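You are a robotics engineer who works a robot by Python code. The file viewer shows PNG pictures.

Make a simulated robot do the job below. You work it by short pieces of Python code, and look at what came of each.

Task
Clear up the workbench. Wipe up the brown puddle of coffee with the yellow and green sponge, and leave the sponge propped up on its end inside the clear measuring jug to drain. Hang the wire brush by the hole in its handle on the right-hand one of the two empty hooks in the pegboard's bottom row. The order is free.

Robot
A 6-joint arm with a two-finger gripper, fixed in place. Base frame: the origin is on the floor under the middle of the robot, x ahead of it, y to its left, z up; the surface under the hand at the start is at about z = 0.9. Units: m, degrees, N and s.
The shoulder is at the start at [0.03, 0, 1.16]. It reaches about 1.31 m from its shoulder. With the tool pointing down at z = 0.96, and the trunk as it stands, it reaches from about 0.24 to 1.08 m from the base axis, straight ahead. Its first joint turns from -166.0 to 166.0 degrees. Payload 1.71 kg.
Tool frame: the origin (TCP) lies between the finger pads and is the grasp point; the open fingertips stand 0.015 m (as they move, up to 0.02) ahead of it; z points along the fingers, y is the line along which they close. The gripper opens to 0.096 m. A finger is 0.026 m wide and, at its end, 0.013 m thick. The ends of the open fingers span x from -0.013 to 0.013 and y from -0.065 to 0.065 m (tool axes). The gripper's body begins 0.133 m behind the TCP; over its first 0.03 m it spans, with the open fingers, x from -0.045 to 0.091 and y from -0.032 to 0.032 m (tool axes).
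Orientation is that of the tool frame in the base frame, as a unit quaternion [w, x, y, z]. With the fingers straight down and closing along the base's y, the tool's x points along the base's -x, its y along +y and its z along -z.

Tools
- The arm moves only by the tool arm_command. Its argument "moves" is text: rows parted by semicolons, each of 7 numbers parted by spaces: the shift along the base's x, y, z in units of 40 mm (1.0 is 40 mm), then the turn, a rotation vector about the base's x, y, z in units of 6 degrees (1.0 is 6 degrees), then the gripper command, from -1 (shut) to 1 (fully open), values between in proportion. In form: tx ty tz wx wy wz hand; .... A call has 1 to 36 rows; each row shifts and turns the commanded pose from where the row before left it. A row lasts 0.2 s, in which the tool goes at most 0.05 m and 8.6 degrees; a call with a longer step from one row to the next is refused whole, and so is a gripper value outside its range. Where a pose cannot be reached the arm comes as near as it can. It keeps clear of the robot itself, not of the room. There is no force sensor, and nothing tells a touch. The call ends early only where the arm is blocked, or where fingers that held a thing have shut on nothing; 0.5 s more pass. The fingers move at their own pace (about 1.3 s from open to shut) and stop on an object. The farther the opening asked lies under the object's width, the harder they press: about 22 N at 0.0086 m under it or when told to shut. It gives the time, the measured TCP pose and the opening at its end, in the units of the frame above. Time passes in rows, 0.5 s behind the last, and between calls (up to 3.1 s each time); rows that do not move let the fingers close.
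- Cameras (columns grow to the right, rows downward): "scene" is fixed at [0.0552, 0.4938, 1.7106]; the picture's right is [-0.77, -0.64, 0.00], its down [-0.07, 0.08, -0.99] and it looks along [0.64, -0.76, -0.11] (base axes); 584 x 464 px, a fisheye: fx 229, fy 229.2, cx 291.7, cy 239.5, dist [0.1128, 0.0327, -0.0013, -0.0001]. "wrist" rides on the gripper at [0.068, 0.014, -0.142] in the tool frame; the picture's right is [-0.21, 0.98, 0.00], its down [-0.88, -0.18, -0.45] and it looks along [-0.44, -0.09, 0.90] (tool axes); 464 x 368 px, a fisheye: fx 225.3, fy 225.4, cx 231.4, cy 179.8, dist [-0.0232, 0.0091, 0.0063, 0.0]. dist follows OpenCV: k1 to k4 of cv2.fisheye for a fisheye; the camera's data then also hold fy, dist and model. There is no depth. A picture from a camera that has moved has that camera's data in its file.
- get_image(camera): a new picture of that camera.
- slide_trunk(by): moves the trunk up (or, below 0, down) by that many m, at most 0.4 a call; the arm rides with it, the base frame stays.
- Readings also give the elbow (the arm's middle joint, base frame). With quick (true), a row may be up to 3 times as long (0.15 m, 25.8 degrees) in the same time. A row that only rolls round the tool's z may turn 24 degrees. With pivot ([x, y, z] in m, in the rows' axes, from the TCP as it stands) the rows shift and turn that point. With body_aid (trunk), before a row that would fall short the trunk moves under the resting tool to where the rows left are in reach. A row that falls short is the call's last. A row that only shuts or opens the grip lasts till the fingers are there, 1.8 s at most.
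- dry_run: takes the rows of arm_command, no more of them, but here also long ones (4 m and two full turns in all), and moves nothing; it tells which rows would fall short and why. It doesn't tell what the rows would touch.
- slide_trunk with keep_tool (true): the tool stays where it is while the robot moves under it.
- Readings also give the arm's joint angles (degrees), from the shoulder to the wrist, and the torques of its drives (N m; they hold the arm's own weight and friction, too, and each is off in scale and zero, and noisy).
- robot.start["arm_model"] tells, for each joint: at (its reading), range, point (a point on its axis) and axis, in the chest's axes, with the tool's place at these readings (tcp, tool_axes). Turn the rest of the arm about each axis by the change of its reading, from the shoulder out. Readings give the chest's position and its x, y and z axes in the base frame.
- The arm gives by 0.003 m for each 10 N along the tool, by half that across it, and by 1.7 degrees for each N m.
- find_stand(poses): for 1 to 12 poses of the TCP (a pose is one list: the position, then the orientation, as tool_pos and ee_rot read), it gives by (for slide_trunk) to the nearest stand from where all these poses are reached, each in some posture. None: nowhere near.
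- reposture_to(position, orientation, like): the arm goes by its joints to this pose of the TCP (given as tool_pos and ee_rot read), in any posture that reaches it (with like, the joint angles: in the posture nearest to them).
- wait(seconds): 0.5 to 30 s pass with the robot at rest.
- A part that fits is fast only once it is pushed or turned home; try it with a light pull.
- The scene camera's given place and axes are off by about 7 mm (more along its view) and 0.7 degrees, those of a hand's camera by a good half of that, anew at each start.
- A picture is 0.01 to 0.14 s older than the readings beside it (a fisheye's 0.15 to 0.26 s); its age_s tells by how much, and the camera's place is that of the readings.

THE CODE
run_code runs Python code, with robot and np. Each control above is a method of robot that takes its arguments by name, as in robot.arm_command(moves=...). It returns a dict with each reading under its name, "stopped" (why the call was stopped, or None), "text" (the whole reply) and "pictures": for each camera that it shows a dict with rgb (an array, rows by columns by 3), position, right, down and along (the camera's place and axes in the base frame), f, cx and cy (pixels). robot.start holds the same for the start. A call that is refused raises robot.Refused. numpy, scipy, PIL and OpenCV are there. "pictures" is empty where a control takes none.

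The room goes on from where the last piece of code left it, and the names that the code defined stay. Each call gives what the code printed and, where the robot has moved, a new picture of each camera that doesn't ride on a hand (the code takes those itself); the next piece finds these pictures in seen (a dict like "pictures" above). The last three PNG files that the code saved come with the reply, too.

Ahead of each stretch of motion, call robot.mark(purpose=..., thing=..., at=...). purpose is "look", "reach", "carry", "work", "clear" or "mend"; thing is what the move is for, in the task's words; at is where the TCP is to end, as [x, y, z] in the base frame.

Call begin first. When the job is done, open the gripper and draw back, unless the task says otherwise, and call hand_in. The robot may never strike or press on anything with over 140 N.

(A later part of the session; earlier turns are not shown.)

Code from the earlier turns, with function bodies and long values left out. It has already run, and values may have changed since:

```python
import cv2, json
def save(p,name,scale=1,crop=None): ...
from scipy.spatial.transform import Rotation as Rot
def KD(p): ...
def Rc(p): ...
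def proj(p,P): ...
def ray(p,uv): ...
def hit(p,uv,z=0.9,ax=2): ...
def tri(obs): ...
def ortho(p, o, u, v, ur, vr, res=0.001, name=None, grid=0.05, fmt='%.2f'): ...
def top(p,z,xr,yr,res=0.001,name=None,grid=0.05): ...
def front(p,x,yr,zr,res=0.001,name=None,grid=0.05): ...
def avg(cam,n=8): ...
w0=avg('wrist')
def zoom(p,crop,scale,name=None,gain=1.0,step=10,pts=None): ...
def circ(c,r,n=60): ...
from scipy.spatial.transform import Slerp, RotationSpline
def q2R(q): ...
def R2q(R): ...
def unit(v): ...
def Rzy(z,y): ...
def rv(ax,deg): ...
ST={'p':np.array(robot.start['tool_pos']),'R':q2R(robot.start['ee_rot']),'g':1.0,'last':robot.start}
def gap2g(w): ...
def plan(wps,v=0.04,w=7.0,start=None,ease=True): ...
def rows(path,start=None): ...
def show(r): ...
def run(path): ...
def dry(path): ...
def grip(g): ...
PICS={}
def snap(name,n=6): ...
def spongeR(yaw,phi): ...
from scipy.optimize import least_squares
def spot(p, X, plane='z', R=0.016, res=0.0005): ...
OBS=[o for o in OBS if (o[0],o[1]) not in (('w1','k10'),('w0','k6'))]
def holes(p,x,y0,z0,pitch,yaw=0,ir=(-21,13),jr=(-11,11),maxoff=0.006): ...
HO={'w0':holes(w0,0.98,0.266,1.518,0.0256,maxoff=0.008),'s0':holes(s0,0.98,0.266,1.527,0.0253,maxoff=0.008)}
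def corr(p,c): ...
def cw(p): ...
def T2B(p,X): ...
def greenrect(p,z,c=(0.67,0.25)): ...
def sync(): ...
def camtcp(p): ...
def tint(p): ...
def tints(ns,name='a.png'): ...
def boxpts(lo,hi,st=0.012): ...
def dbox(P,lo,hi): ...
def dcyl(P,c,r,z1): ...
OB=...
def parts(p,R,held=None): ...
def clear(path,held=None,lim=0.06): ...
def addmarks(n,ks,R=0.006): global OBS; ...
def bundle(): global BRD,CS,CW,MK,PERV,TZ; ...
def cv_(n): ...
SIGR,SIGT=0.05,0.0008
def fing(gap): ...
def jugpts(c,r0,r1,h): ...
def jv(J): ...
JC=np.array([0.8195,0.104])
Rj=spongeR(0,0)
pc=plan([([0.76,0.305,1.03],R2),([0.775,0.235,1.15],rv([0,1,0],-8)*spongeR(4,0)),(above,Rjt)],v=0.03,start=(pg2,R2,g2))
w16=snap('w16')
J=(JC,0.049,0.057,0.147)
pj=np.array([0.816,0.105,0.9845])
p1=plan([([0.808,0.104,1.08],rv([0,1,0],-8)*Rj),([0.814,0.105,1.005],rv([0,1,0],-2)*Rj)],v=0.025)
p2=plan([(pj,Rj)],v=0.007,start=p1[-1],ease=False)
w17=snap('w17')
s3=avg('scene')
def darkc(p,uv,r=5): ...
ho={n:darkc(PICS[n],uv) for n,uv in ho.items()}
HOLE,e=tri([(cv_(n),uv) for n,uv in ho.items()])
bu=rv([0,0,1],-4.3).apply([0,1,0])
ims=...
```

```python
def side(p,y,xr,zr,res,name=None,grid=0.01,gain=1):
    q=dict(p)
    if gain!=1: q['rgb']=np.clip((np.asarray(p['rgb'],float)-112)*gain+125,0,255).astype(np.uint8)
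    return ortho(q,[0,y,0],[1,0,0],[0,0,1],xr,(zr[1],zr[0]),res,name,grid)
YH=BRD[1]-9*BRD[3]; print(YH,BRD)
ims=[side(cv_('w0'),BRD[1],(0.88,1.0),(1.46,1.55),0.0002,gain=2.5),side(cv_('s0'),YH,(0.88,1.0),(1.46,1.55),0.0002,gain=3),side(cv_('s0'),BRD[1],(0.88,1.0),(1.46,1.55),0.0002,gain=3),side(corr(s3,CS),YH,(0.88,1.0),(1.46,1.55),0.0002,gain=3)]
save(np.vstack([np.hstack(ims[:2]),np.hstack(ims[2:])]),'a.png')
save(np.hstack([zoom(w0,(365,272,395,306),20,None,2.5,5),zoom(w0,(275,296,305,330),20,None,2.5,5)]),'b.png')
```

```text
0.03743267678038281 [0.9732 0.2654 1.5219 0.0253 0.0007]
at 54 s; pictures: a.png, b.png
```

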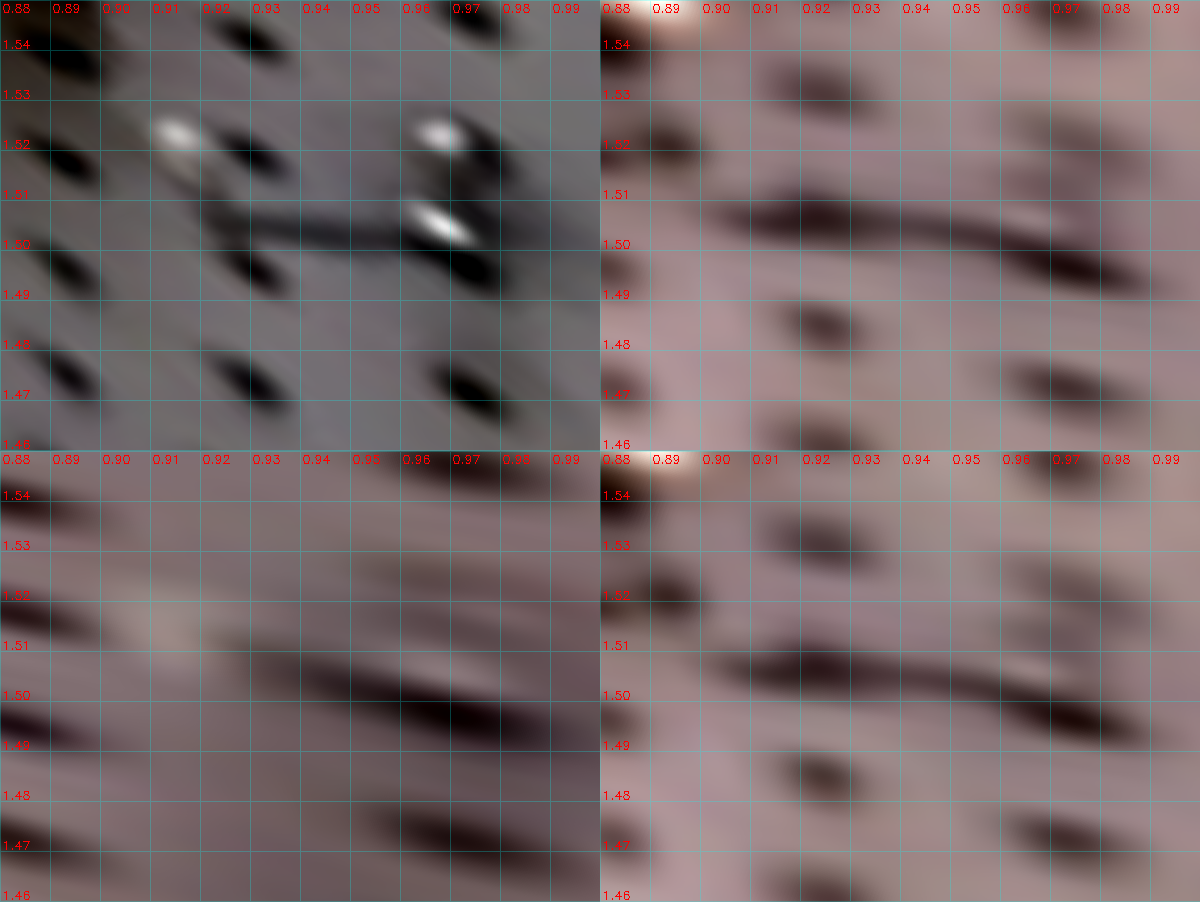

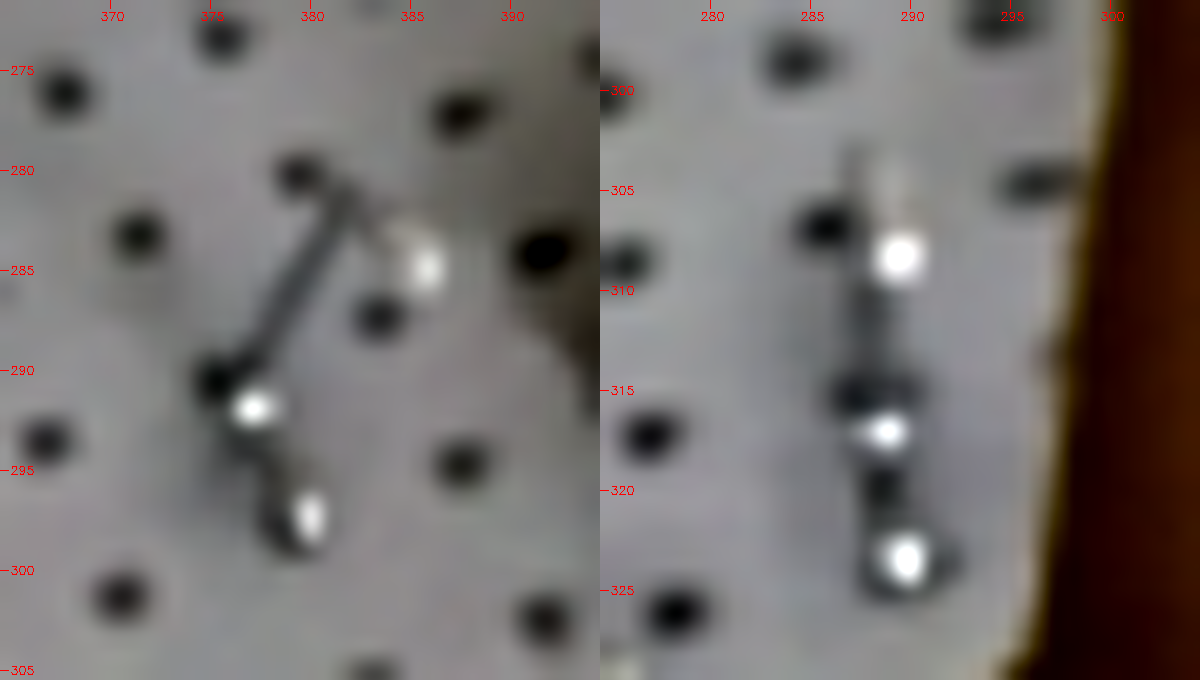

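```python
bn=np.cross(bu,[0,0,1]); HC=HOLE-0.006*bn
Rb=spongeR(-4.3,15); pbg=HC+0.094*bu; pbg[2]=0.9255
RB0=Rot.from_matrix(np.stack([bn,np.array([0,0,1.]),-bu],1))   # brush axes: x back normal, y width, z to handle end
print(np.linalg.det(np.stack([bn,np.array([0,0,1.]),-bu],1)))
H_T=Rb.inv().apply(HC-pbg); RB_T=Rb.inv()*RB0; print(H_T)
def hang(hole,beta,gam=0,roll=0):
    RB=rv([0,1,0],beta)*rv([1,0,0],roll)*rv([0,0,1],gam); R=RB*RB_T.inv(); return np.array(hole,float)-R.apply(H_T),R
OB['tape']=lambda P:dbox(P,(0.895,0.275,1.31),(0.95,0.36,1.39))
OB['hook1']=lambda P:dbox(P,(0.912,0.26,1.497),(0.98,0.27,1.527))
OB['wrench']=lambda P:dbox(P,(0.925,0.30,1.50),(0.98,0.38,1.73))
OB['clamp']=lambda P:dbox(P,(0.89,-0.06,1.535),(0.98,0.01,1.75))
OB['sdriver']=lambda P:dbox(P,(0.90,-0.05,1.31),(0.94,0.17,1.345))
for b,g in ((60,0),(60,6),(40,6),(28,6),(28,0),(22,6)):
    p,R=hang([0.926,YH,1.506],b,g); print(b,g,p,R.apply([0,0,1])); clear([(p,R)],lim=0.05)
preb=pbg-Rb.apply([0,0,0.06])
r=dry([([0.81,0.105,1.1],Rj),(preb,Rb),(pbg,Rb),(pbg+[0.03,0,0.2],Rb),hang([0.75,YH,1.5],45,20),hang([0.91,YH,1.535],62,6),hang([0.926,YH,1.506],28,6)])
```

```text
1.0000000000000002
[ 0.089  -0.      0.0312]
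60 0 [0.8446 0.0445 1.459 ] [ 0.2241 -0.9659  0.1294]
{('body', 'hook1'): (0.037, 0)}
60 6 [0.8442 0.0445 1.4596] [ 0.2746 -0.9606  0.042 ]
{('body', 'hook1'): (0.036, 0)}
40 6 [0.865  0.0445 1.4345] [ 0.2437 -0.9606  0.1334]
{('body', 'hook1'): (0.037, 0), ('wrist', 'shelf'): (0.038, 0), ('wrist', 'tape'): (0.032, 0)}
28 6 [0.8812 0.0445 1.4234] [ 0.2107 -0.9606  0.1811]
{('body', 'wall'): (0.045, 0), ('body', 'shelf'): (0.015, 0), ('body', 'tape'): (0.048, 0), ('body', 'hook1'): (0.039, 0), ('body', 'sdriver'): (0.032, 0), ('wrist', 'shelf'): (0.005, 0), ('wrist', 'tape'): (0.007, 0)}
28 0 [0.8819 0.0445 1.423 ] [ 0.1215 -0.9659  0.2285]
{('body', 'wall'): (0.03, 0), ('body', 'shelf'): (0.002, 0), ('body', 'tape'): (0.047, 0), ('body', 'hook1'): (0.038, 0), ('body', 'sdriver'): (0.018, 0), ('wrist', 'shelf'): (-0.02, 0), ('wrist', 'tape'): (-0.016, 0)}
22 6 [0.8901 0.0445 1.4191] [ 0.1906 -0.9606  0.2022]
{('body', 'wall'): (0.041, 0), ('body', 'shelf'): (0.0, 0), ('body', 'tape'): (0.047, 0), ('body', 'hook1'): (0.04, 0), ('body', 'sdriver'): (0.015, 0), ('wrist', 'shelf'): (-0.012, 0), ('wrist', 'tape'): (-0.007, 0)}
every row is in reach
at 54 s; pictures: scene
```

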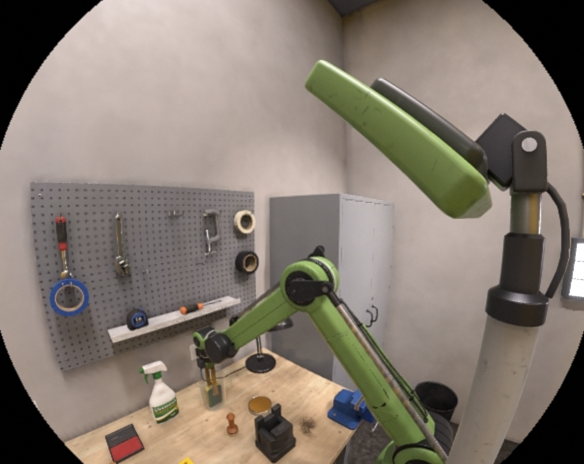

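```python
def cylpts(c,ax,r,h):
    ax=unit(ax); e1=unit(np.cross(ax,[0.3,0.5,0.81])); e2=np.cross(ax,e1); a=np.linspace(0,2*np.pi,20,endpoint=False)
    return np.vstack([c+ax*t+r*(np.outer(np.cos(a),e1)+np.outer(np.sin(a),e2)) for t in np.linspace(-h,h,7)])
BODY=np.vstack([boxpts((-0.045,-0.033,-0.165),(0.093,0.033,-0.133)),cylpts(np.array([0,0,-0.19]),[0,0,1],0.037,0.03)])
def parts(p,R,held=None):
    z=R.apply([0,0,1]); wc=p-0.252*z; rad=unit([wc[0]-0.03,wc[1],0])
    d={'body':(p+R.apply(BODY),0),'wrist':(cylpts(wc,np.cross(rad,z),0.04,0.05),0),'wbase':(cylpts(wc-0.1*rad,np.cross(rad,[0,0,1]),0.055,0.06),0)}
    if held is not None: d['held']=(p+R.apply(held),0)
    return d
def setgrip(al,g):
    global Rb,pbg,H_T,RB_T
    Rb=spongeR(-4.3,al); pbg=HC+g*bu; pbg[2]=0.9255; H_T=Rb.inv().apply(HC-pbg); RB_T=Rb.inv()*RB0
for al in (0,7,15):
    for g in (0.065,0.08,0.095):
        setgrip(al,g)
        for b,ga in ((30,7),(24,10)):
            print(al,g,b,ga,end=' '); clear([hang([0.926,YH,1.506],b,ga)],lim=0.03)
```

```text
0 0.065 30 7 {('body', 'wall'): (0.016, 0), ('body', 'hook1'): (0.018, 0), ('wrist', 'tape'): (0.024, 0), ('wrist', 'hook1'): (0.01, 0), ('wrist', 'wrench'): (0.018, 0)}
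0 0.065 24 10 {('body', 'wall'): (0.025, 0), ('body', 'hook1'): (0.022, 0), ('wrist', 'tape'): (0.023, 0), ('wrist', 'hook1'): (0.017, 0), ('wrist', 'wrench'): (0.026, 0)}
0 0.08 30 7 {('body', 'wall'): (0.024, 0), ('wrist', 'tape'): (0.011, 0), ('wrist', 'hook1'): (0.017, 0), ('wrist', 'wrench'): (0.026, 0)}
0 0.08 24 10 {('wrist', 'tape'): (0.011, 0), ('wrist', 'hook1'): (0.023, 0)}
0 0.095 30 7 {('body', 'tape'): (0.027, 0), ('wrist', 'tape'): (0.005, 0), ('wrist', 'hook1'): (0.026, 0)}
0 0.095 24 10 {('body', 'tape'): (0.028, 0), ('wrist', 'tape'): (0.01, 0)}
7 0.065 30 7 {('body', 'wall'): (0.026, 0), ('wrist', 'tape'): (0.003, 0), ('wrist', 'hook1'): (0.028, 0)}
7 0.065 24 10 {('wrist', 'tape'): (0.008, 0)}
7 0.08 30 7 {('body', 'tape'): (0.025, 0), ('wrist', 'tape'): (0.011, 0)}
7 0.08 24 10 {('body', 'tape'): (0.025, 0), ('wrist', 'tape'): (0.014, 0)}
7 0.095 30 7 {('body', 'tape'): (0.024, 0), ('wrist', 'tape'): (0.018, 0)}
7 0.095 24 10 {('body', 'shelf'): (0.028, 0), ('body', 'tape'): (0.023, 0), ('wrist', 'shelf'): (0.027, 0), ('wrist', 'tape'): (0.02, 0)}
15 0.065 30 7 {('body', 'tape'): (0.026, 0), ('wrist', 'shelf'): (0.026, 0), ('wrist', 'tape'): (0.018, 0)}
15 0.065 24 10 {('body', 'tape'): (0.025, 0), ('wrist', 'shelf'): (0.023, 0), ('wrist', 'tape'): (0.02, 0)}
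15 0.08 30 7 {('body', 'tape'): (0.028, 0), ('wrist', 'shelf'): (0.016, 0), ('wrist', 'tape'): (0.026, 0)}
15 0.08 24 10 {('body', 'shelf'): (0.022, 0), ('body', 'tape'): (0.027, 0), ('wrist', 'shelf'): (0.012, 0), ('wrist', 'tape'): (0.026, 0)}
15 0.095 30 7 {('body', 'shelf'): (0.025, 0), ('wrist', 'shelf'): (0.013, 0)}
15 0.095 24 10 {('body', 'shelf'): (0.014, 0), ('wrist', 'shelf'): (0.01, 0)}
at 54 s; pictures: none, as the robot has not moved
```

```python
setgrip(10,0.085); preb=pbg-Rb.apply([0,0,0.055]); g3=gap2g(0.046)
pu=plan([([0.8145,0.105,1.025],rv([0,1,0],-3)*Rj,g3),([0.81,0.105,1.085],rv([0,1,0],-7)*Rj,g3)],v=0.025,start=(pj,Rj,g3))
pv=plan([([0.75,0.14,1.12],rv([0,1,0],-7)*Rj,g3),([0.50,0.26,1.08],Rb,g3),(preb,Rb,g3)],v=0.04,start=pu[-1])
clear(pu); clear(pv,fing(0.046))
robot.mark(purpose='clear',thing='yellow and green sponge',at=[0.81,0.105,1.085])
run([(pj,Rj,g3)]+pu); w18=snap('w18'); save(w18,'a.png',2)
```

```text
{('body', 'shelf'): (0.051, 4), ('wrist', 'shelf'): (0.032, 2), ('wrist', 'sdriver'): (0.059, 2)}
{('held', 'table'): (0.053, 14), ('held', 'jug'): (0.016, 0)}
t 56.5 stopped None pos [0.8094, 0.1053, 1.084] gap 0.0458 err mm [-0.6  0.3 -1. ] deg [-0.33  0.35  0.06]
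  joints [-8.3, 29.8, 0.0, 122.3, -1.4, 82.7, -81.7] tq [-0.36, -33.42, -0.48, -14.5, 0.05, -0.43, 0.28] trunk [-0.327, 0.063]
at 57 s; pictures: scene, a.png
```

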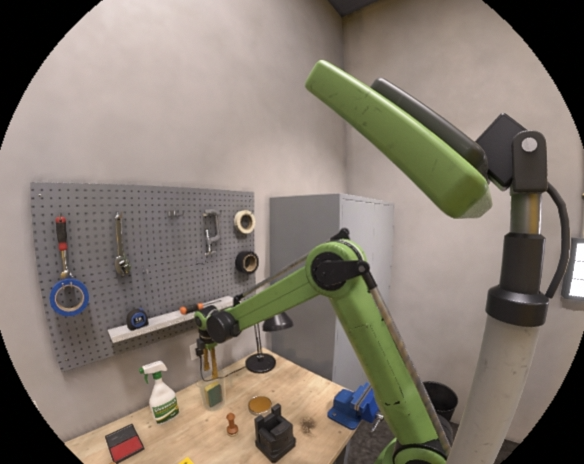

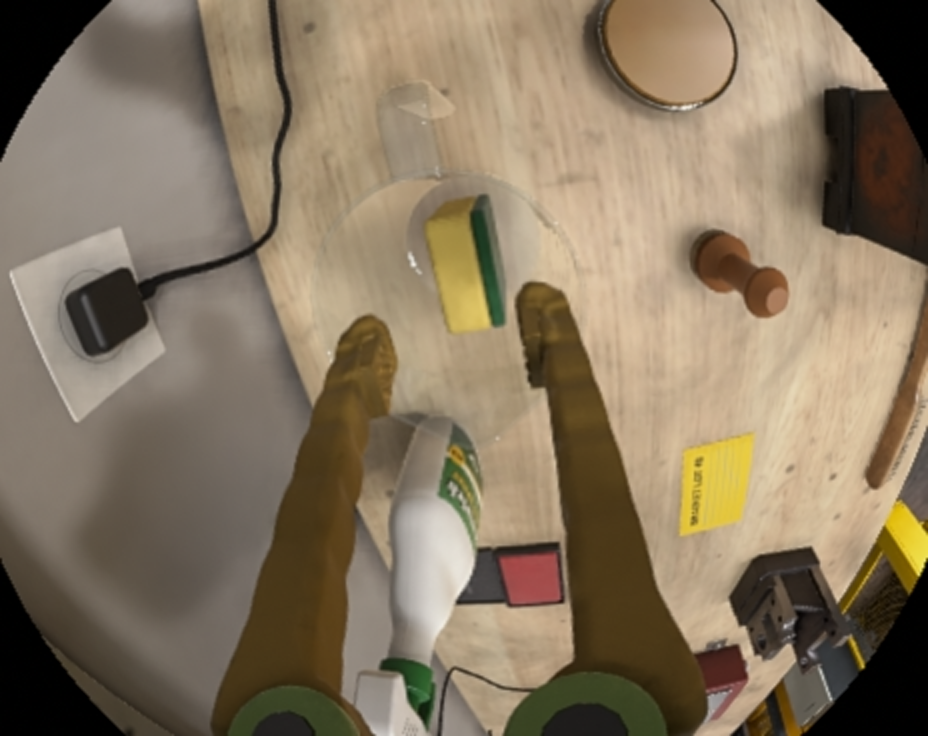

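```python
robot.mark(purpose='reach',thing='wire brush',at=pbg.tolist())
run(pv); w19=snap('w19'); print(camtcp(w19)-ST['p']); save(w19,'a.png',2.3)
addmarks('w19',['k1','k2','k3','k4','k5','k7','k8'])
for n in ('w15','w16','w18'): addmarks(n,['k1','k2','k3','k7']+(['k9'] if 0 else []))
bundle()
def btop(p,z=0.918,name=None,ur=(-0.03,0.27),res=0.00025): return ortho(p,np.r_[HOLE[:2],z],bu,bn,ur,(0.035,-0.055),res,name,0.01)
btop(cv_('w19'),0.925,'b.png')
```

```text
t 60.1 stopped None pos [0.378, 0.2689, 0.98] gap 0.0458 err mm [ 1.3 -0.4  0.3] deg [-0.06  0.25 -0.28]
  joints [-43.2, 16.1, 0.0, 151.8, -7.3, 96.9, -42.6] tq [-0.31, -19.4, -0.47, -8.28, 0.05, 0.06, 0.27] trunk [-0.327, 0.063]
[ 0.0005 -0.      0.0004]
w19 k1 [-1. -1.] 70 4.6 True
w19 k2 [31.7 24.1] 485 11.4 False
w19 k3 [ 0.9 -0.6] 88 4.7 True
w19 k4 [ 0.9 -0.2] 73 4.1 True
w19 k5 [0.4 0.3] 63 8.8 True
w19 k7 [ 0.1 -0.7] 40 2.5 True
w19 k8 [-84.3   1.6] 447 0.7 False
w15 k1 [ 0.7 -0.1] 51 21.5 False
w15 k2 [-0.5 -0.8] 68 3.7 True
w15 k3 [-0.8 -0.6] 80 4.0 True
w15 k7 [-1.5 -1.2] 39 2.0 True
w16 k1 [-0.3  0.4] 58 5.7 True
w16 k2 [ 1.5 -0.3] 67 2.8 True
w16 k3 [ 1.8 -0.4] 76 3.4 True
w16 k7 [0.7 0.7] 33 1.9 True
w18 k1 [ 112.8 -567.5] 698206 15.6 False
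w18 k2 [-1.4 -0.7] 64 2.7 True
w18 k3 [-1.6 -1. ] 75 3.7 True
w18 k7 [-1.8 -1. ] 37 2.1 True
rms 0.7699558064493827 0.5435179469167472
wrist deg [0.1568 0.1604 0.0022] [0.0395 0.0371 0.0568] mm [4.6232 4.4456 4.1871] [0.692  0.5851 0.8043]
scene [-0.4615 -0.052  -0.125 ] [0.2111 0.3911 2.6751]
table 0.9021327212988042 0.0007769215931653045 board [0.9737 0.2654 1.5213 0.0253 0.0006] 25.339950418448975 [0.001  0.0008 0.0011 0.     0.0011]
w0 [-0.01  0.06  0.02] [-0.  -0.6 -1.2]
w1 [ 0.03 -0.01  0.03] [ 0.4 -0.4  1.1]
w10 [0.04 0.02 0.08] [-0.9 -1.5  1.3]
w11 [-0.01  0.03 -0.05] [ 0.8  1.  -0.6]
w12 [-0.01 -0.01 -0.01] [-0.8  1.1 -0.5]
w13 [0.01 0.   0.01] [ 0.2 -0.9  0. ]
w14 [-0.04 -0.05  0.07] [-0.2  1.6  2. ]
w15 [-0.02 -0.01 -0.  ] [0.  0.4 0.7]
w16 [-0.01  0.03 -0.02] [-0.3 -0.4 -1.3]
w18 [-0.01 -0.03  0.02] [-0.7  0.7  0.7]
w19 [ 0.02 -0.02 -0.08] [0.5 0.3 0.3]
w2 [ 0.03  0.04 -0.01] [ 0.3 -0.9 -0.4]
w3 [-0.01  0.01 -0.02] [ 0.   0.4 -0.6]
w4 [-0.02 -0.04 -0.01] [-0.   0.2  0.3]
w5 [ 0.02 -0.01 -0.01] [ 0.5 -0.9  0.3]
w6 [0.02 0.04 0.05] [ 1.4 -0.8 -0. ]
w7 [-0.01 -0.01 -0.01] [-0.5  0.8 -0.5]
w8 [ 0.02 -0.01 -0.06] [-0.1 -0.5 -0.2]
w9 [-0.   -0.02 -0.01] [-0.6  0.5 -0.7]
at 60 s; pictures: scene, a.png, b.png
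```

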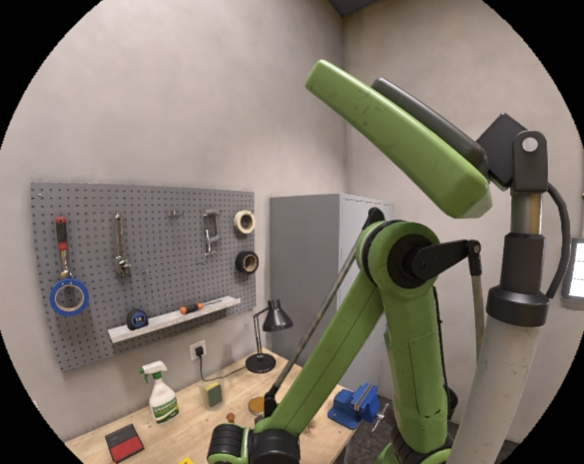

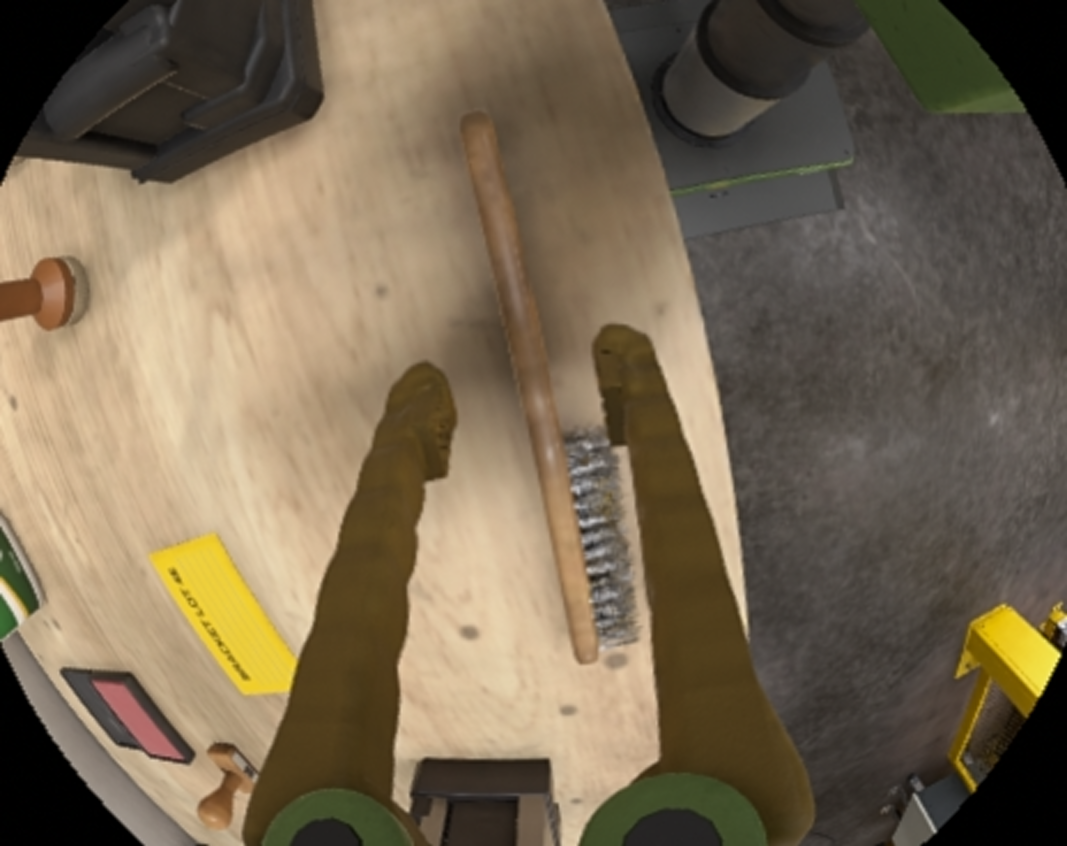

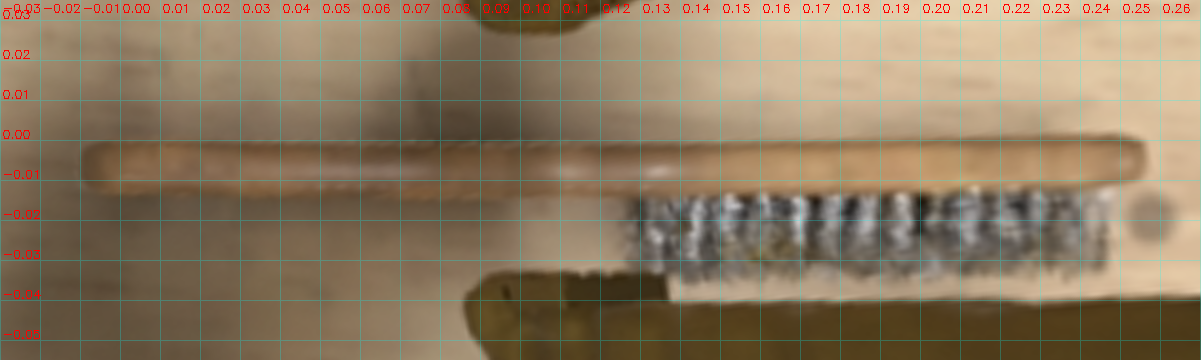

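```python
pt=pbg+np.array([-0.0017,0,-0.0005])
robot.mark(purpose='reach',thing='wire brush',at=pt.tolist())
run(plan([(pt,Rb,gap2g(0.036))],v=0.02)); w20=snap('w20'); print(camtcp(w20)-ST['p'])
grip(-1); w21=snap('w21'); print(camtcp(w21)-ST['p'])
save(np.hstack([w20['rgb'][:,130:330],w21['rgb'][:,130:330]]),'a.png',3)
save(np.vstack([btop(cw(w20),0.925),btop(cw(w21),0.925)]),'b.png')
```

```text
t 61.4 stopped None pos [0.3743, 0.2596, 0.9271] gap 0.0359 err mm [ 0.  -0.2  2.1] deg [ 0.1   0.25 -0.2 ]
  joints [-42.5, 23.7, 0.0, 161.3, -7.2, 96.8, -43.3] tq [-0.46, -21.99, -0.49, -6.06, -0.06, 0.06, 0.31] trunk [-0.327, 0.063]
[-0.0009  0.0012  0.0011]
t 62.9 stopped None pos [0.3746, 0.2596, 0.9268] gap 0.0142 err mm [ 0.3 -0.2  1.8] deg [ 0.1   0.25 -0.2 ]
  joints [-42.4, 23.7, 0.0, 161.4, -7.1, 96.8, -43.4] tq [-0.26, -21.38, -0.62, -6.2, 0.19, -0.17, 0.22] trunk [-0.327, 0.063]
[-0.0005  0.001   0.0008]
at 63 s; pictures: scene, a.png, b.png
```

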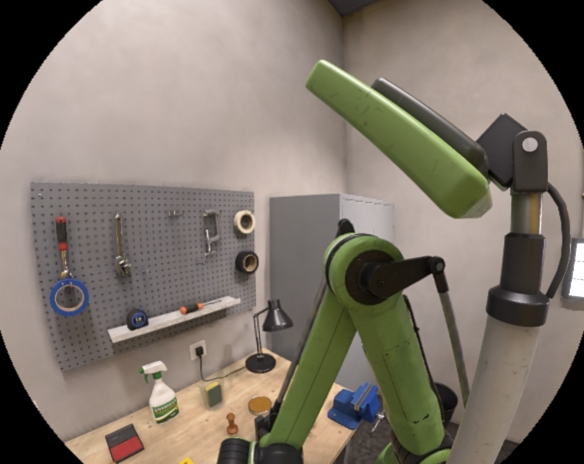

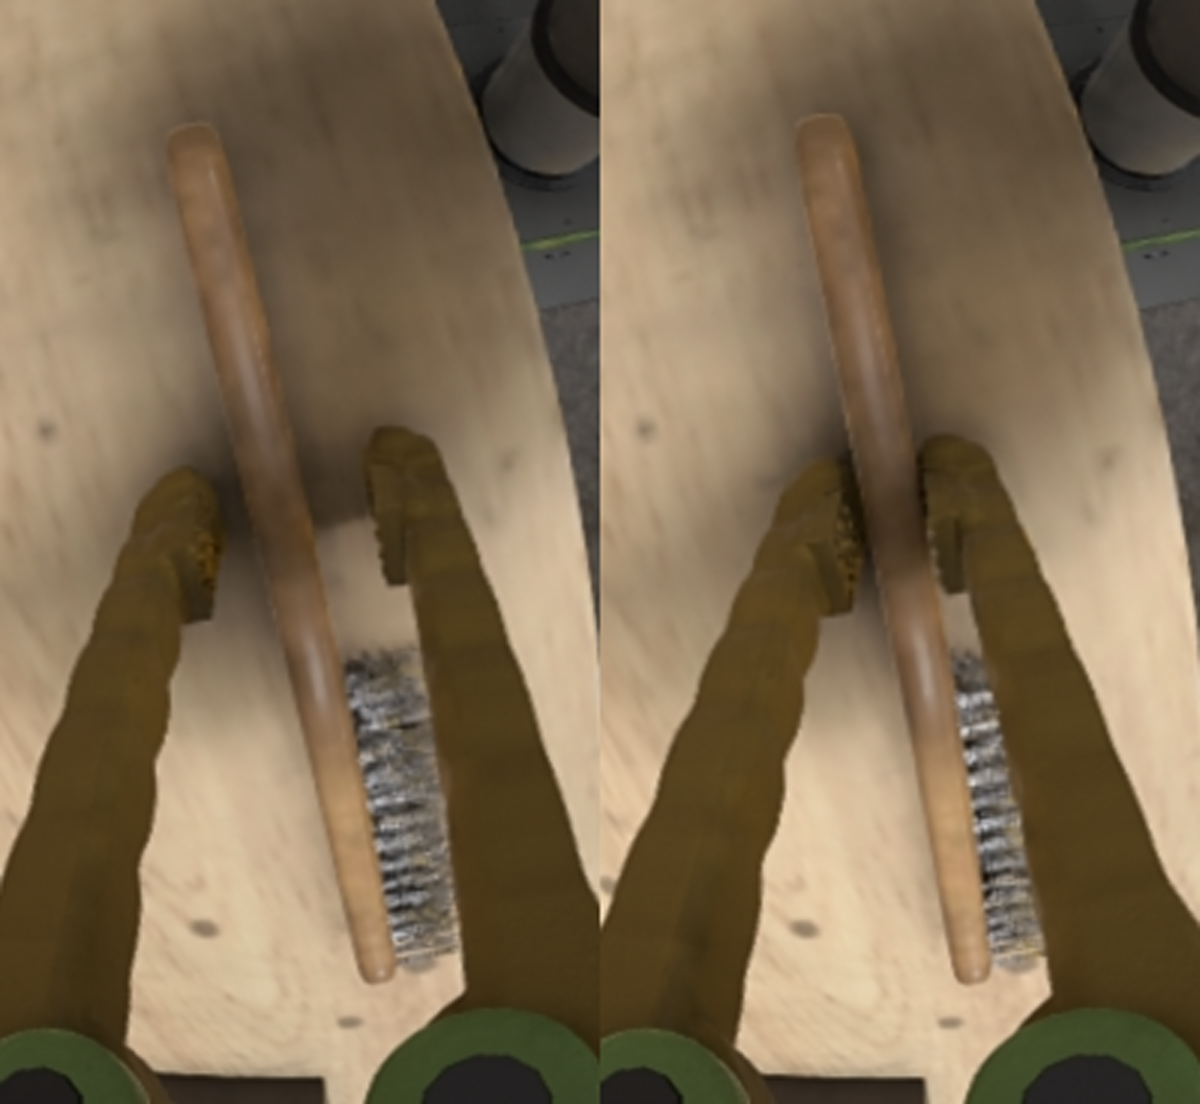

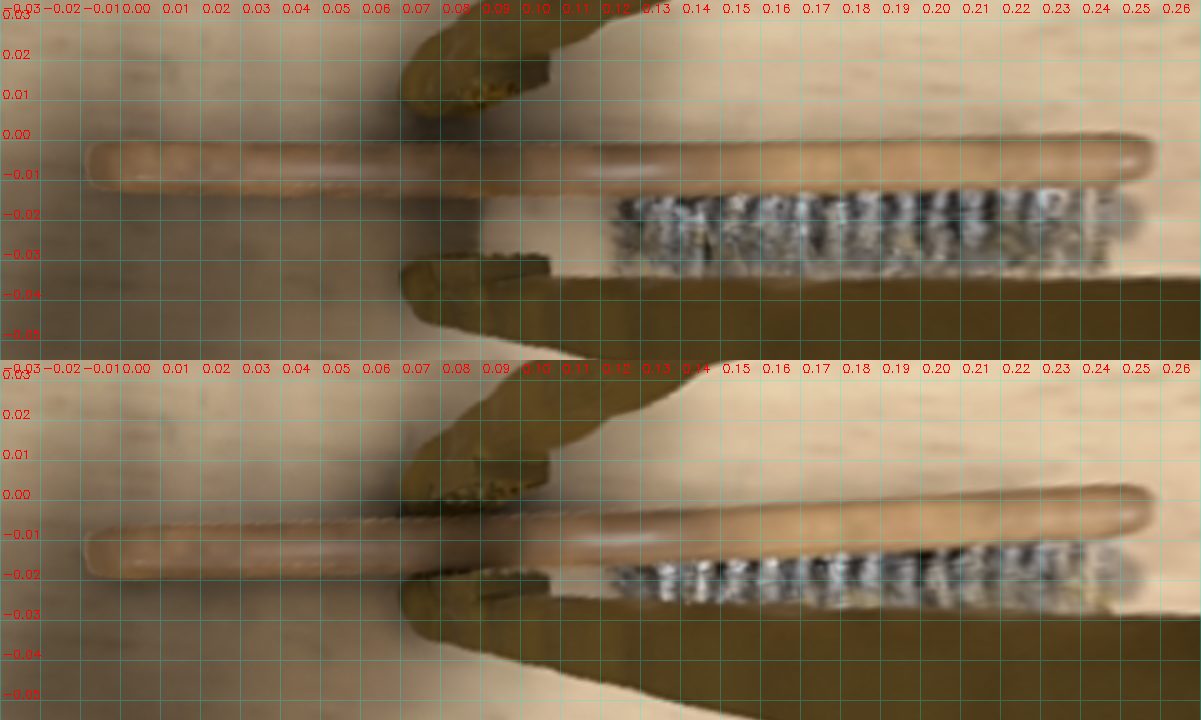

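```python
for n in ('w20','w21'): addmarks(n,['k1','k2','k3','k4','k7'])
import io,contextlib
with contextlib.redirect_stdout(io.StringIO()): bundle()
print(TZ,CW[3:],PERV['w20'],PERV['w21'])
HOLE2,e=tri([(cv_(n),uv) for n,uv in ho.items() if n not in('w7','w9')]); print(HOLE2,e)
print('clamp T left',tri([(cv_('w0'),(276.5,330.3)),(cv_('s0'),(204.5,254.5))]),tri([(cv_('w0'),(249.3,335.8)),(cv_('s0'),(216.3,251.3))]))
BR=np.vstack([boxpts((-0.007,-0.012,-0.12),(0.007,0.012,0.01)),boxpts((-0.03,-0.016,-0.256),(0.007,0.016,-0.12))])
HCn=HOLE2-0.0122*bn; tcp=(camtcp(w21)+w21['tp'])/2; Rn=w21['tR']
H_T=Rn.inv().apply(HCn-tcp); RB_T=Rn.inv()*rv([0,0,1],-1.6)*RB0; print(H_T)
ph,Rh=hang([0.85,YH,1.545],58,12)
sl=Slerp([0,1],Rot.concatenate([Rb,Rh]))
pc=plan([(pt+[0.003,0,0.05],Rb,-1),([0.44,0.235,1.16],sl(0.15)),([0.62,0.12,1.42],sl(0.7)),(ph,Rh)],v=0.035,w=6)
clear(pc,H_T+RB_T.apply(BR),0.08); print(len(pc),ph); r=dry(pc)
```

```text
w20 k1 [-6. -6.] 0 0.0 False
w20 k2 [12.6 16.6] 196 28.1 False
w20 k3 [0.3 0.5] 84 4.7 True
w20 k4 [0.3 0. ] 69 3.8 True
w20 k7 [0.  1.6] 39 2.5 True
w21 k1 [-6. -6.] 0 0.0 False
w21 k2 [412.3 374.3] 415727 19.5 False
w21 k3 [0.5 0.6] 89 4.9 True
w21 k4 [0.4 0.4] 73 4.0 True
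w21 k7 [0.3 1.1] 42 2.6 True
0.9011028510503892 [0.0033 0.0037 0.0054] [ 0.0001  0.     -0.0003 -0.0004 -0.0012 -0.0015] [ 0.0001 -0.0001  0.     -0.0002 -0.0009 -0.0009]
[0.3783 0.1738 0.9177] [[0.2, 0.1], [-0.0, -0.2], [0.0, -0.1], [-0.1, 0.0], [-0.0, 0.4], [-0.1, -0.1], [0.0, -0.1], [-0.1, -0.1]]
clamp T left (array([0.9589, 0.0046, 1.535 ]), [[-0.4, -0.6], [-0.2, -0.3]]) (array([ 0.9559, -0.0546,  1.5416]), [[-0.2, -0.3], [-0.1, -0.2]])
[0.083  0.0013 0.0233]
{('body', 'holder'): (0.075, 0), ('held', 'table'): (0.012, 0), ('held', 'holder'): (0.031, 4), ('held', 'clamp'): (0.032, 23)}
24 [0.7759 0.0457 1.5016]
would fall short: row 12, 14, 17 (row 12: joint 5 at its end (1 is at the shoulder); short by 0.011 m and 3.0 degrees; another posture of the arm reaches the last pose; with body_aid the robot looks for a place from which the rows are in reach)
at 63 s; pictures: scene
```

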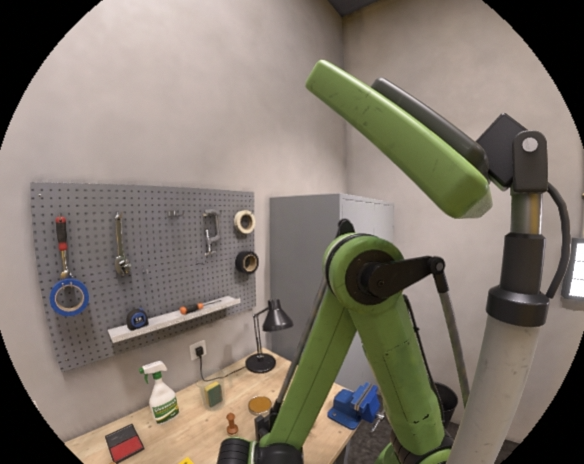

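```python
def bundle(verbose=True):
    global CW,CS,TZ,BRD,MK,PERV
    ks=sorted({o[1] for o in OBS}); names=sorted({o[0] for o in OBS}|set(HO)); wn=[n for n in names if n[0]=='w']
    x=np.r_[CW,CS,TZ,BRD,np.array([MK[k] for k in ks]).ravel(),np.concatenate([PERV.get(n,np.zeros(6)) for n in wn])]
    o2=18+2*len(ks)
    G={n:([ks.index(o[1]) for o in OBS if o[0]==n],np.array([o[2] for o in OBS if o[0]==n])) for n in names}
    HH={n:(np.array([a[:2] for a in h]),np.array([a[2] for a in h])) for n,h in HO.items() if h}
    def meas(x):
        C={n:corr(PICS[n],x[:6]+x[o2+6*wn.index(n):o2+6*wn.index(n)+6] if n[0]=='w' else x[6:12]) for n in names}; r=[]
        M=np.c_[x[18:o2].reshape(-1,2),np.full(len(ks),x[12])]
        for n,(i,uv) in G.items():
            if len(i): r.append(((proj(C[n],M[i])-uv)/0.1).ravel())
        for n,(ij,uv) in HH.items():
            P=np.stack([x[13]+x[17]*ij[:,0]*x[16],x[14]+ij[:,0]*x[16],x[15]+ij[:,1]*x[16]],1); r.append(((proj(C[n],P)-uv)/0.2).ravel())
        return np.concatenate(r)
    def pri(x): return np.r_[x[:3]/np.radians(0.4),x[3:6]/0.004,x[6:9]/np.radians(0.7),x[9:12]/0.007,(x[o2:].reshape(-1,6)/np.r_[[np.radians(SIGR)]*3,[SIGT]*3]).ravel()]
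    w=np.ones(len(meas(x)))
    for it in range(3):
        s=least_squares(lambda x:np.r_[meas(x)*w,pri(x)],x,x_scale=0.001,max_nfev=6); x=s.x; m=meas(x); w=1/np.sqrt(1+(m/2)**2)
    sd=np.sqrt(np.diag(np.linalg.inv(s.jac.T@s.jac)))
    CW,CS,TZ,BRD=x[:6],x[6:12],x[12],x[13:18]; MK={k:x[18+2*i:20+2*i] for i,k in enumerate(ks)}; PERV=dict(zip(wn,x[o2:].reshape(-1,6)))
    print('rms',m.std(),'wrist deg',np.degrees(x[:3]),'mm',x[3:6]*1000,sd[3:6]*1000);print('table',x[12],sd[12],'board',BRD,BRD[3]*1000,sd[13:18])
    V=x[o2:].reshape(-1,6); print('per view sd',np.degrees(V[:,:3].std(0)),V[:,3:].std(0)*1000)
bundle()
HOLE2,e=tri([(cv_(n),uv) for n,uv in ho.items() if n not in('w7','w9')]); print(HOLE2,e)
HCn=HOLE2-0.0122*bn; H_T=Rn.inv().apply(HCn-tcp); print(H_T)
pc=plan([(pt+[0.003,0.003,0.05],Rb,-1),([0.43,0.25,1.16],rv([0,0,1],8)*sl(0.12)),([0.61,0.14,1.41],rv([0,0,1],14)*sl(0.65)),(ph,Rh)],v=0.035,w=6)
clear(pc,H_T+RB_T.apply(BR),0.08); print(len(pc),ph); r=dry(pc)
```

```text
rms 0.6267025380489061 wrist deg [0.1651 0.1512 0.0063] mm [3.4309 3.7954 5.4374] [0.5025 0.3926 0.5443]
table 0.9011165198608235 0.0005325300357840128 board [0.9746 0.2647 1.5201 0.0253 0.0005] 25.339744963120253 [0.0007 0.0005 0.0007 0.     0.0008]
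per view sd [0.032  0.0386 0.045 ] [0.5559 0.7309 0.8364]
[0.3782 0.174  0.9177] [[0.2, 0.1], [-0.0, -0.2], [0.0, -0.1], [-0.1, 0.0], [-0.0, 0.4], [-0.1, -0.1], [0.0, -0.1], [-0.1, -0.1]]
[0.0828 0.0014 0.0233]
{('body', 'holder'): (0.076, 0), ('held', 'table'): (0.012, 0), ('held', 'holder'): (0.038, 4), ('held', 'clamp'): (0.032, 23)}
24 [0.7759 0.0457 1.5016]
every row is in reach
at 63 s; pictures: scene
```

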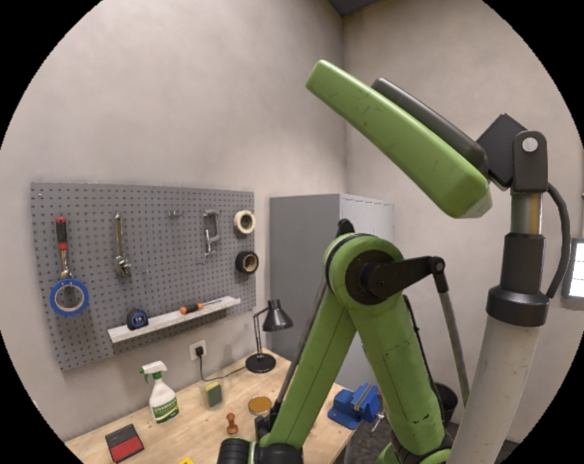

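```python
robot.mark(purpose='carry',thing='wire brush',at=hang([0.913,YH,1.532],58,6)[0].tolist())
run(pc[:20]); w22=snap('w22'); print(camtcp(w22)-ST['p']); save(w22,'a.png',2.3)
save(np.hstack([w21['rgb'][:,130:330],w22['rgb'][:,130:330]]),'b.png',3)
s4=avg('scene'); PICS['s4']=s4; zoom(s4,(120,200,320,350),5,'c.png')
```

```text
t 68.0 stopped None pos [0.6773, 0.1004, 1.4557] gap 0.0142 err mm [-0.9 -0.2 -1.2] deg [-0.09 -0.15  0.06]
  joints [-30.5, 12.8, 0.0, 103.0, -71.6, 106.2, -131.8] tq [-0.46, -26.05, -0.43, -16.44, -1.35, -0.07, 0.24] trunk [-0.327, 0.063]
[-0.0017 -0.0002 -0.    ]
at 68 s; pictures: scene, a.png, b.png, c.png
```

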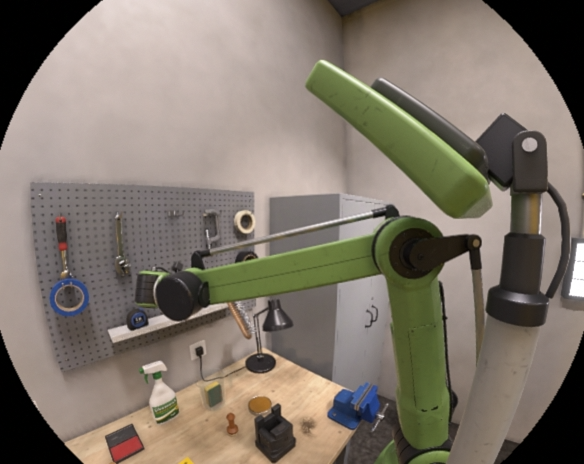

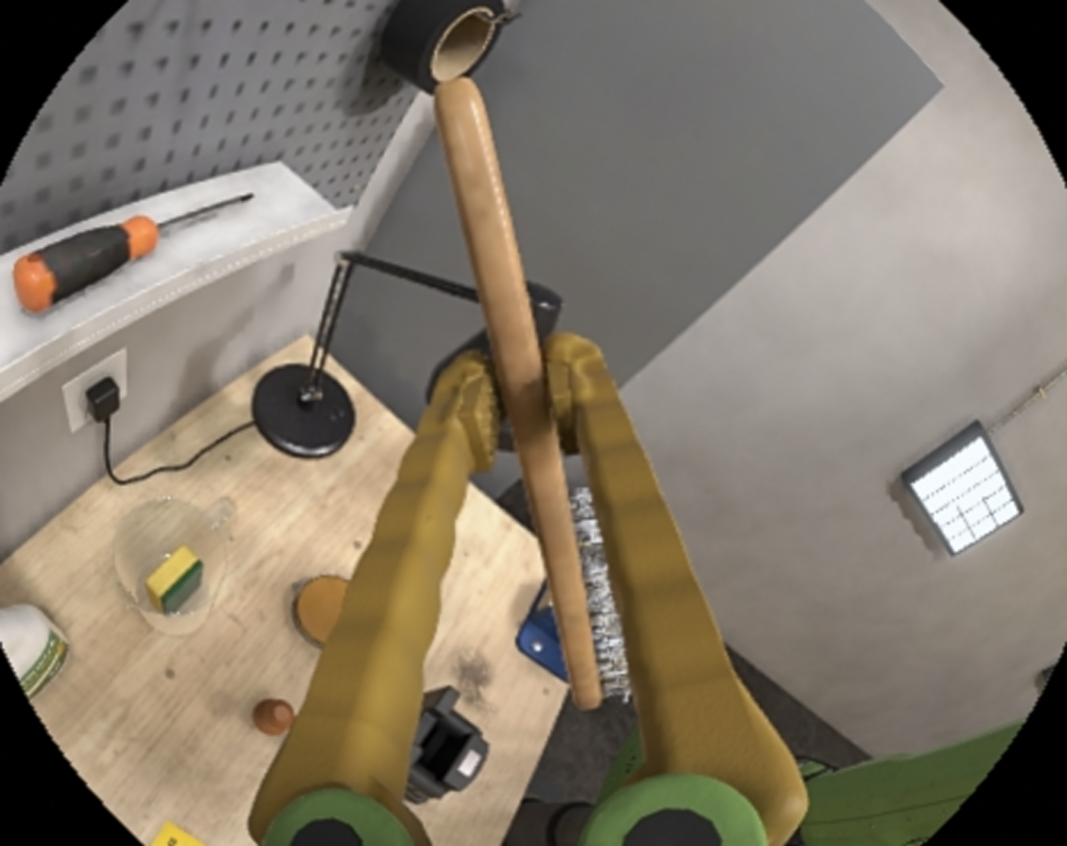

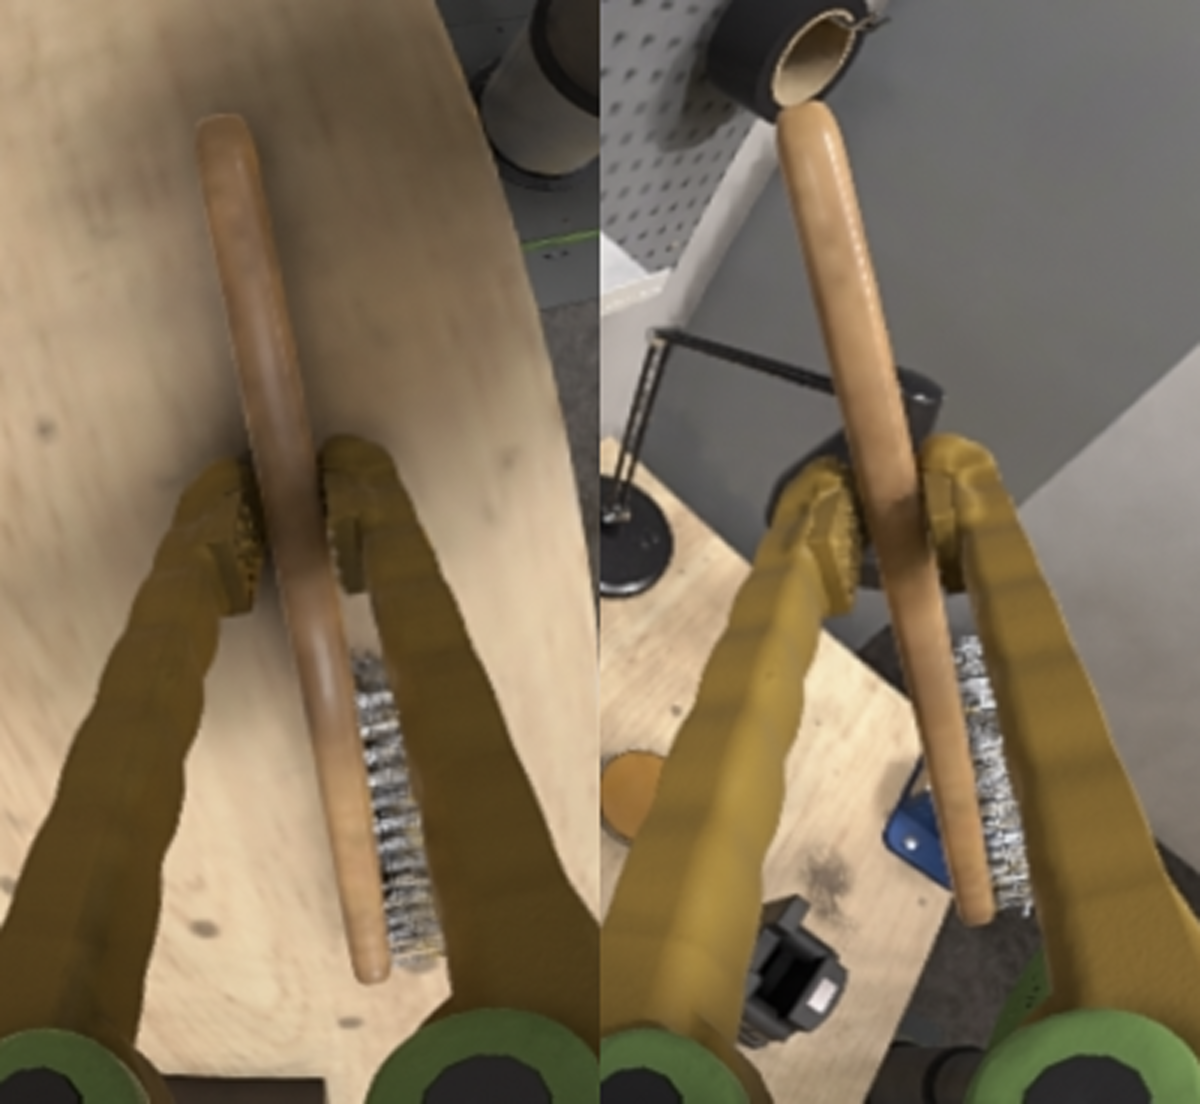

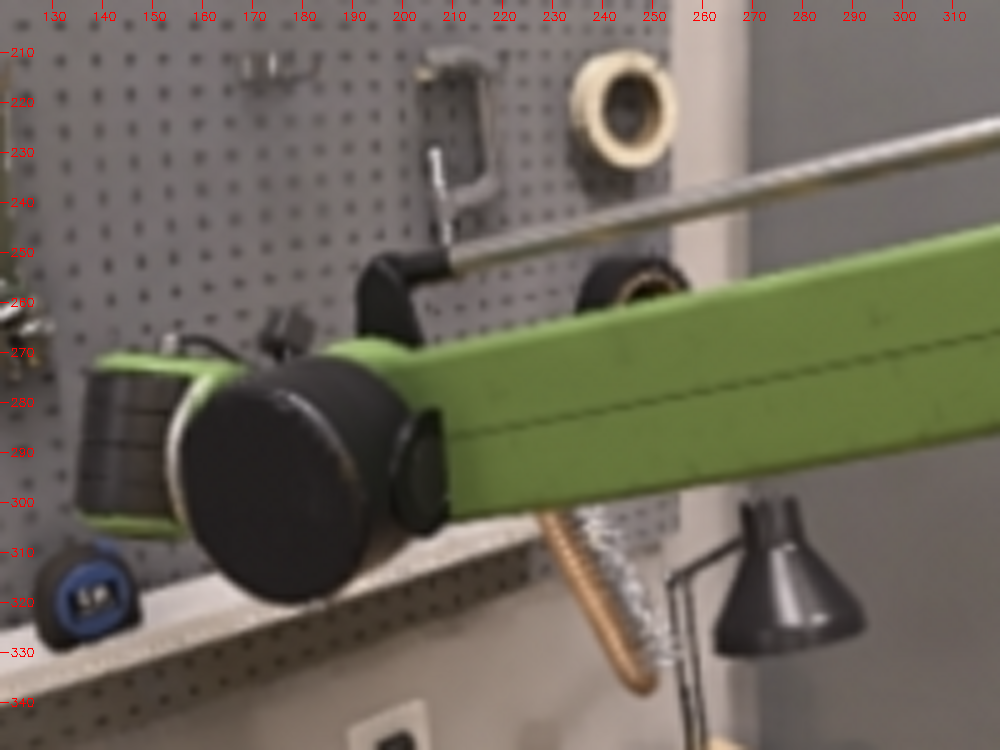

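```python
w22=snap('w22',16)
# brush frame at rest (origin: hole centre; x back normal, y width, z toward handle end)
RB0=rv([0,0,1],-0.3)*Rot.from_matrix(np.stack([bn,np.array([0,0,1.]),-bu],1)); HB0=HOLE2-0.00625*bn
def inframe(p,O,R):
    q=dict(p); q['position']=R.inv().apply(p['position']-O)
    for k in('right','down','along'): q[k]=R.inv().apply(p[k])
    return q
def bview(c,y=0.008,ur=(0.02,-0.27),res=0.00025,grid=0.01,xr=(0.015,-0.035)): return ortho(c,[0,y,0],[0,0,1],[1,0,0],ur,xr,res,None,grid)
c20=inframe(cv_('w20'),HB0,RB0); c19=inframe(cv_('w19'),HB0,RB0); print(c20['position'])
PIV=np.array([0,-0.006,-0.085])
def moved(img,x):
    # camera of w20, brush moved by x (rotvec about PIV, shift) in its own rest frame
    R=Rot.from_rotvec(x[:3]); O=PIV-R.apply(PIV)+x[3:]; c=inframe(c20,O,R); c['rgb']=img['rgb']; return c
def hp(im):
    g=np.log(im.astype(np.float32).mean(2)+5); h=g-cv2.GaussianBlur(g,(0,0),sigmaX=20,sigmaY=0.5); return np.repeat(np.clip(128+h*1500,0,255).astype(np.uint8)[...,None],3,2)
ims=[bview(c20)]+[bview(moved(w22,np.array([np.radians(a),0,0,0,0,0]))) for a in (8,10)]+[hp(bview(c19,grid=0)),hp(bview(c20,grid=0)),hp(bview(moved(w22,np.array([np.radians(9),0,0,0,0,0])),grid=0))]
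save(np.vstack(ims),'a.png')
```

```text
[-0.0208  0.157  -0.0479]
at 68 s; pictures: a.png
```

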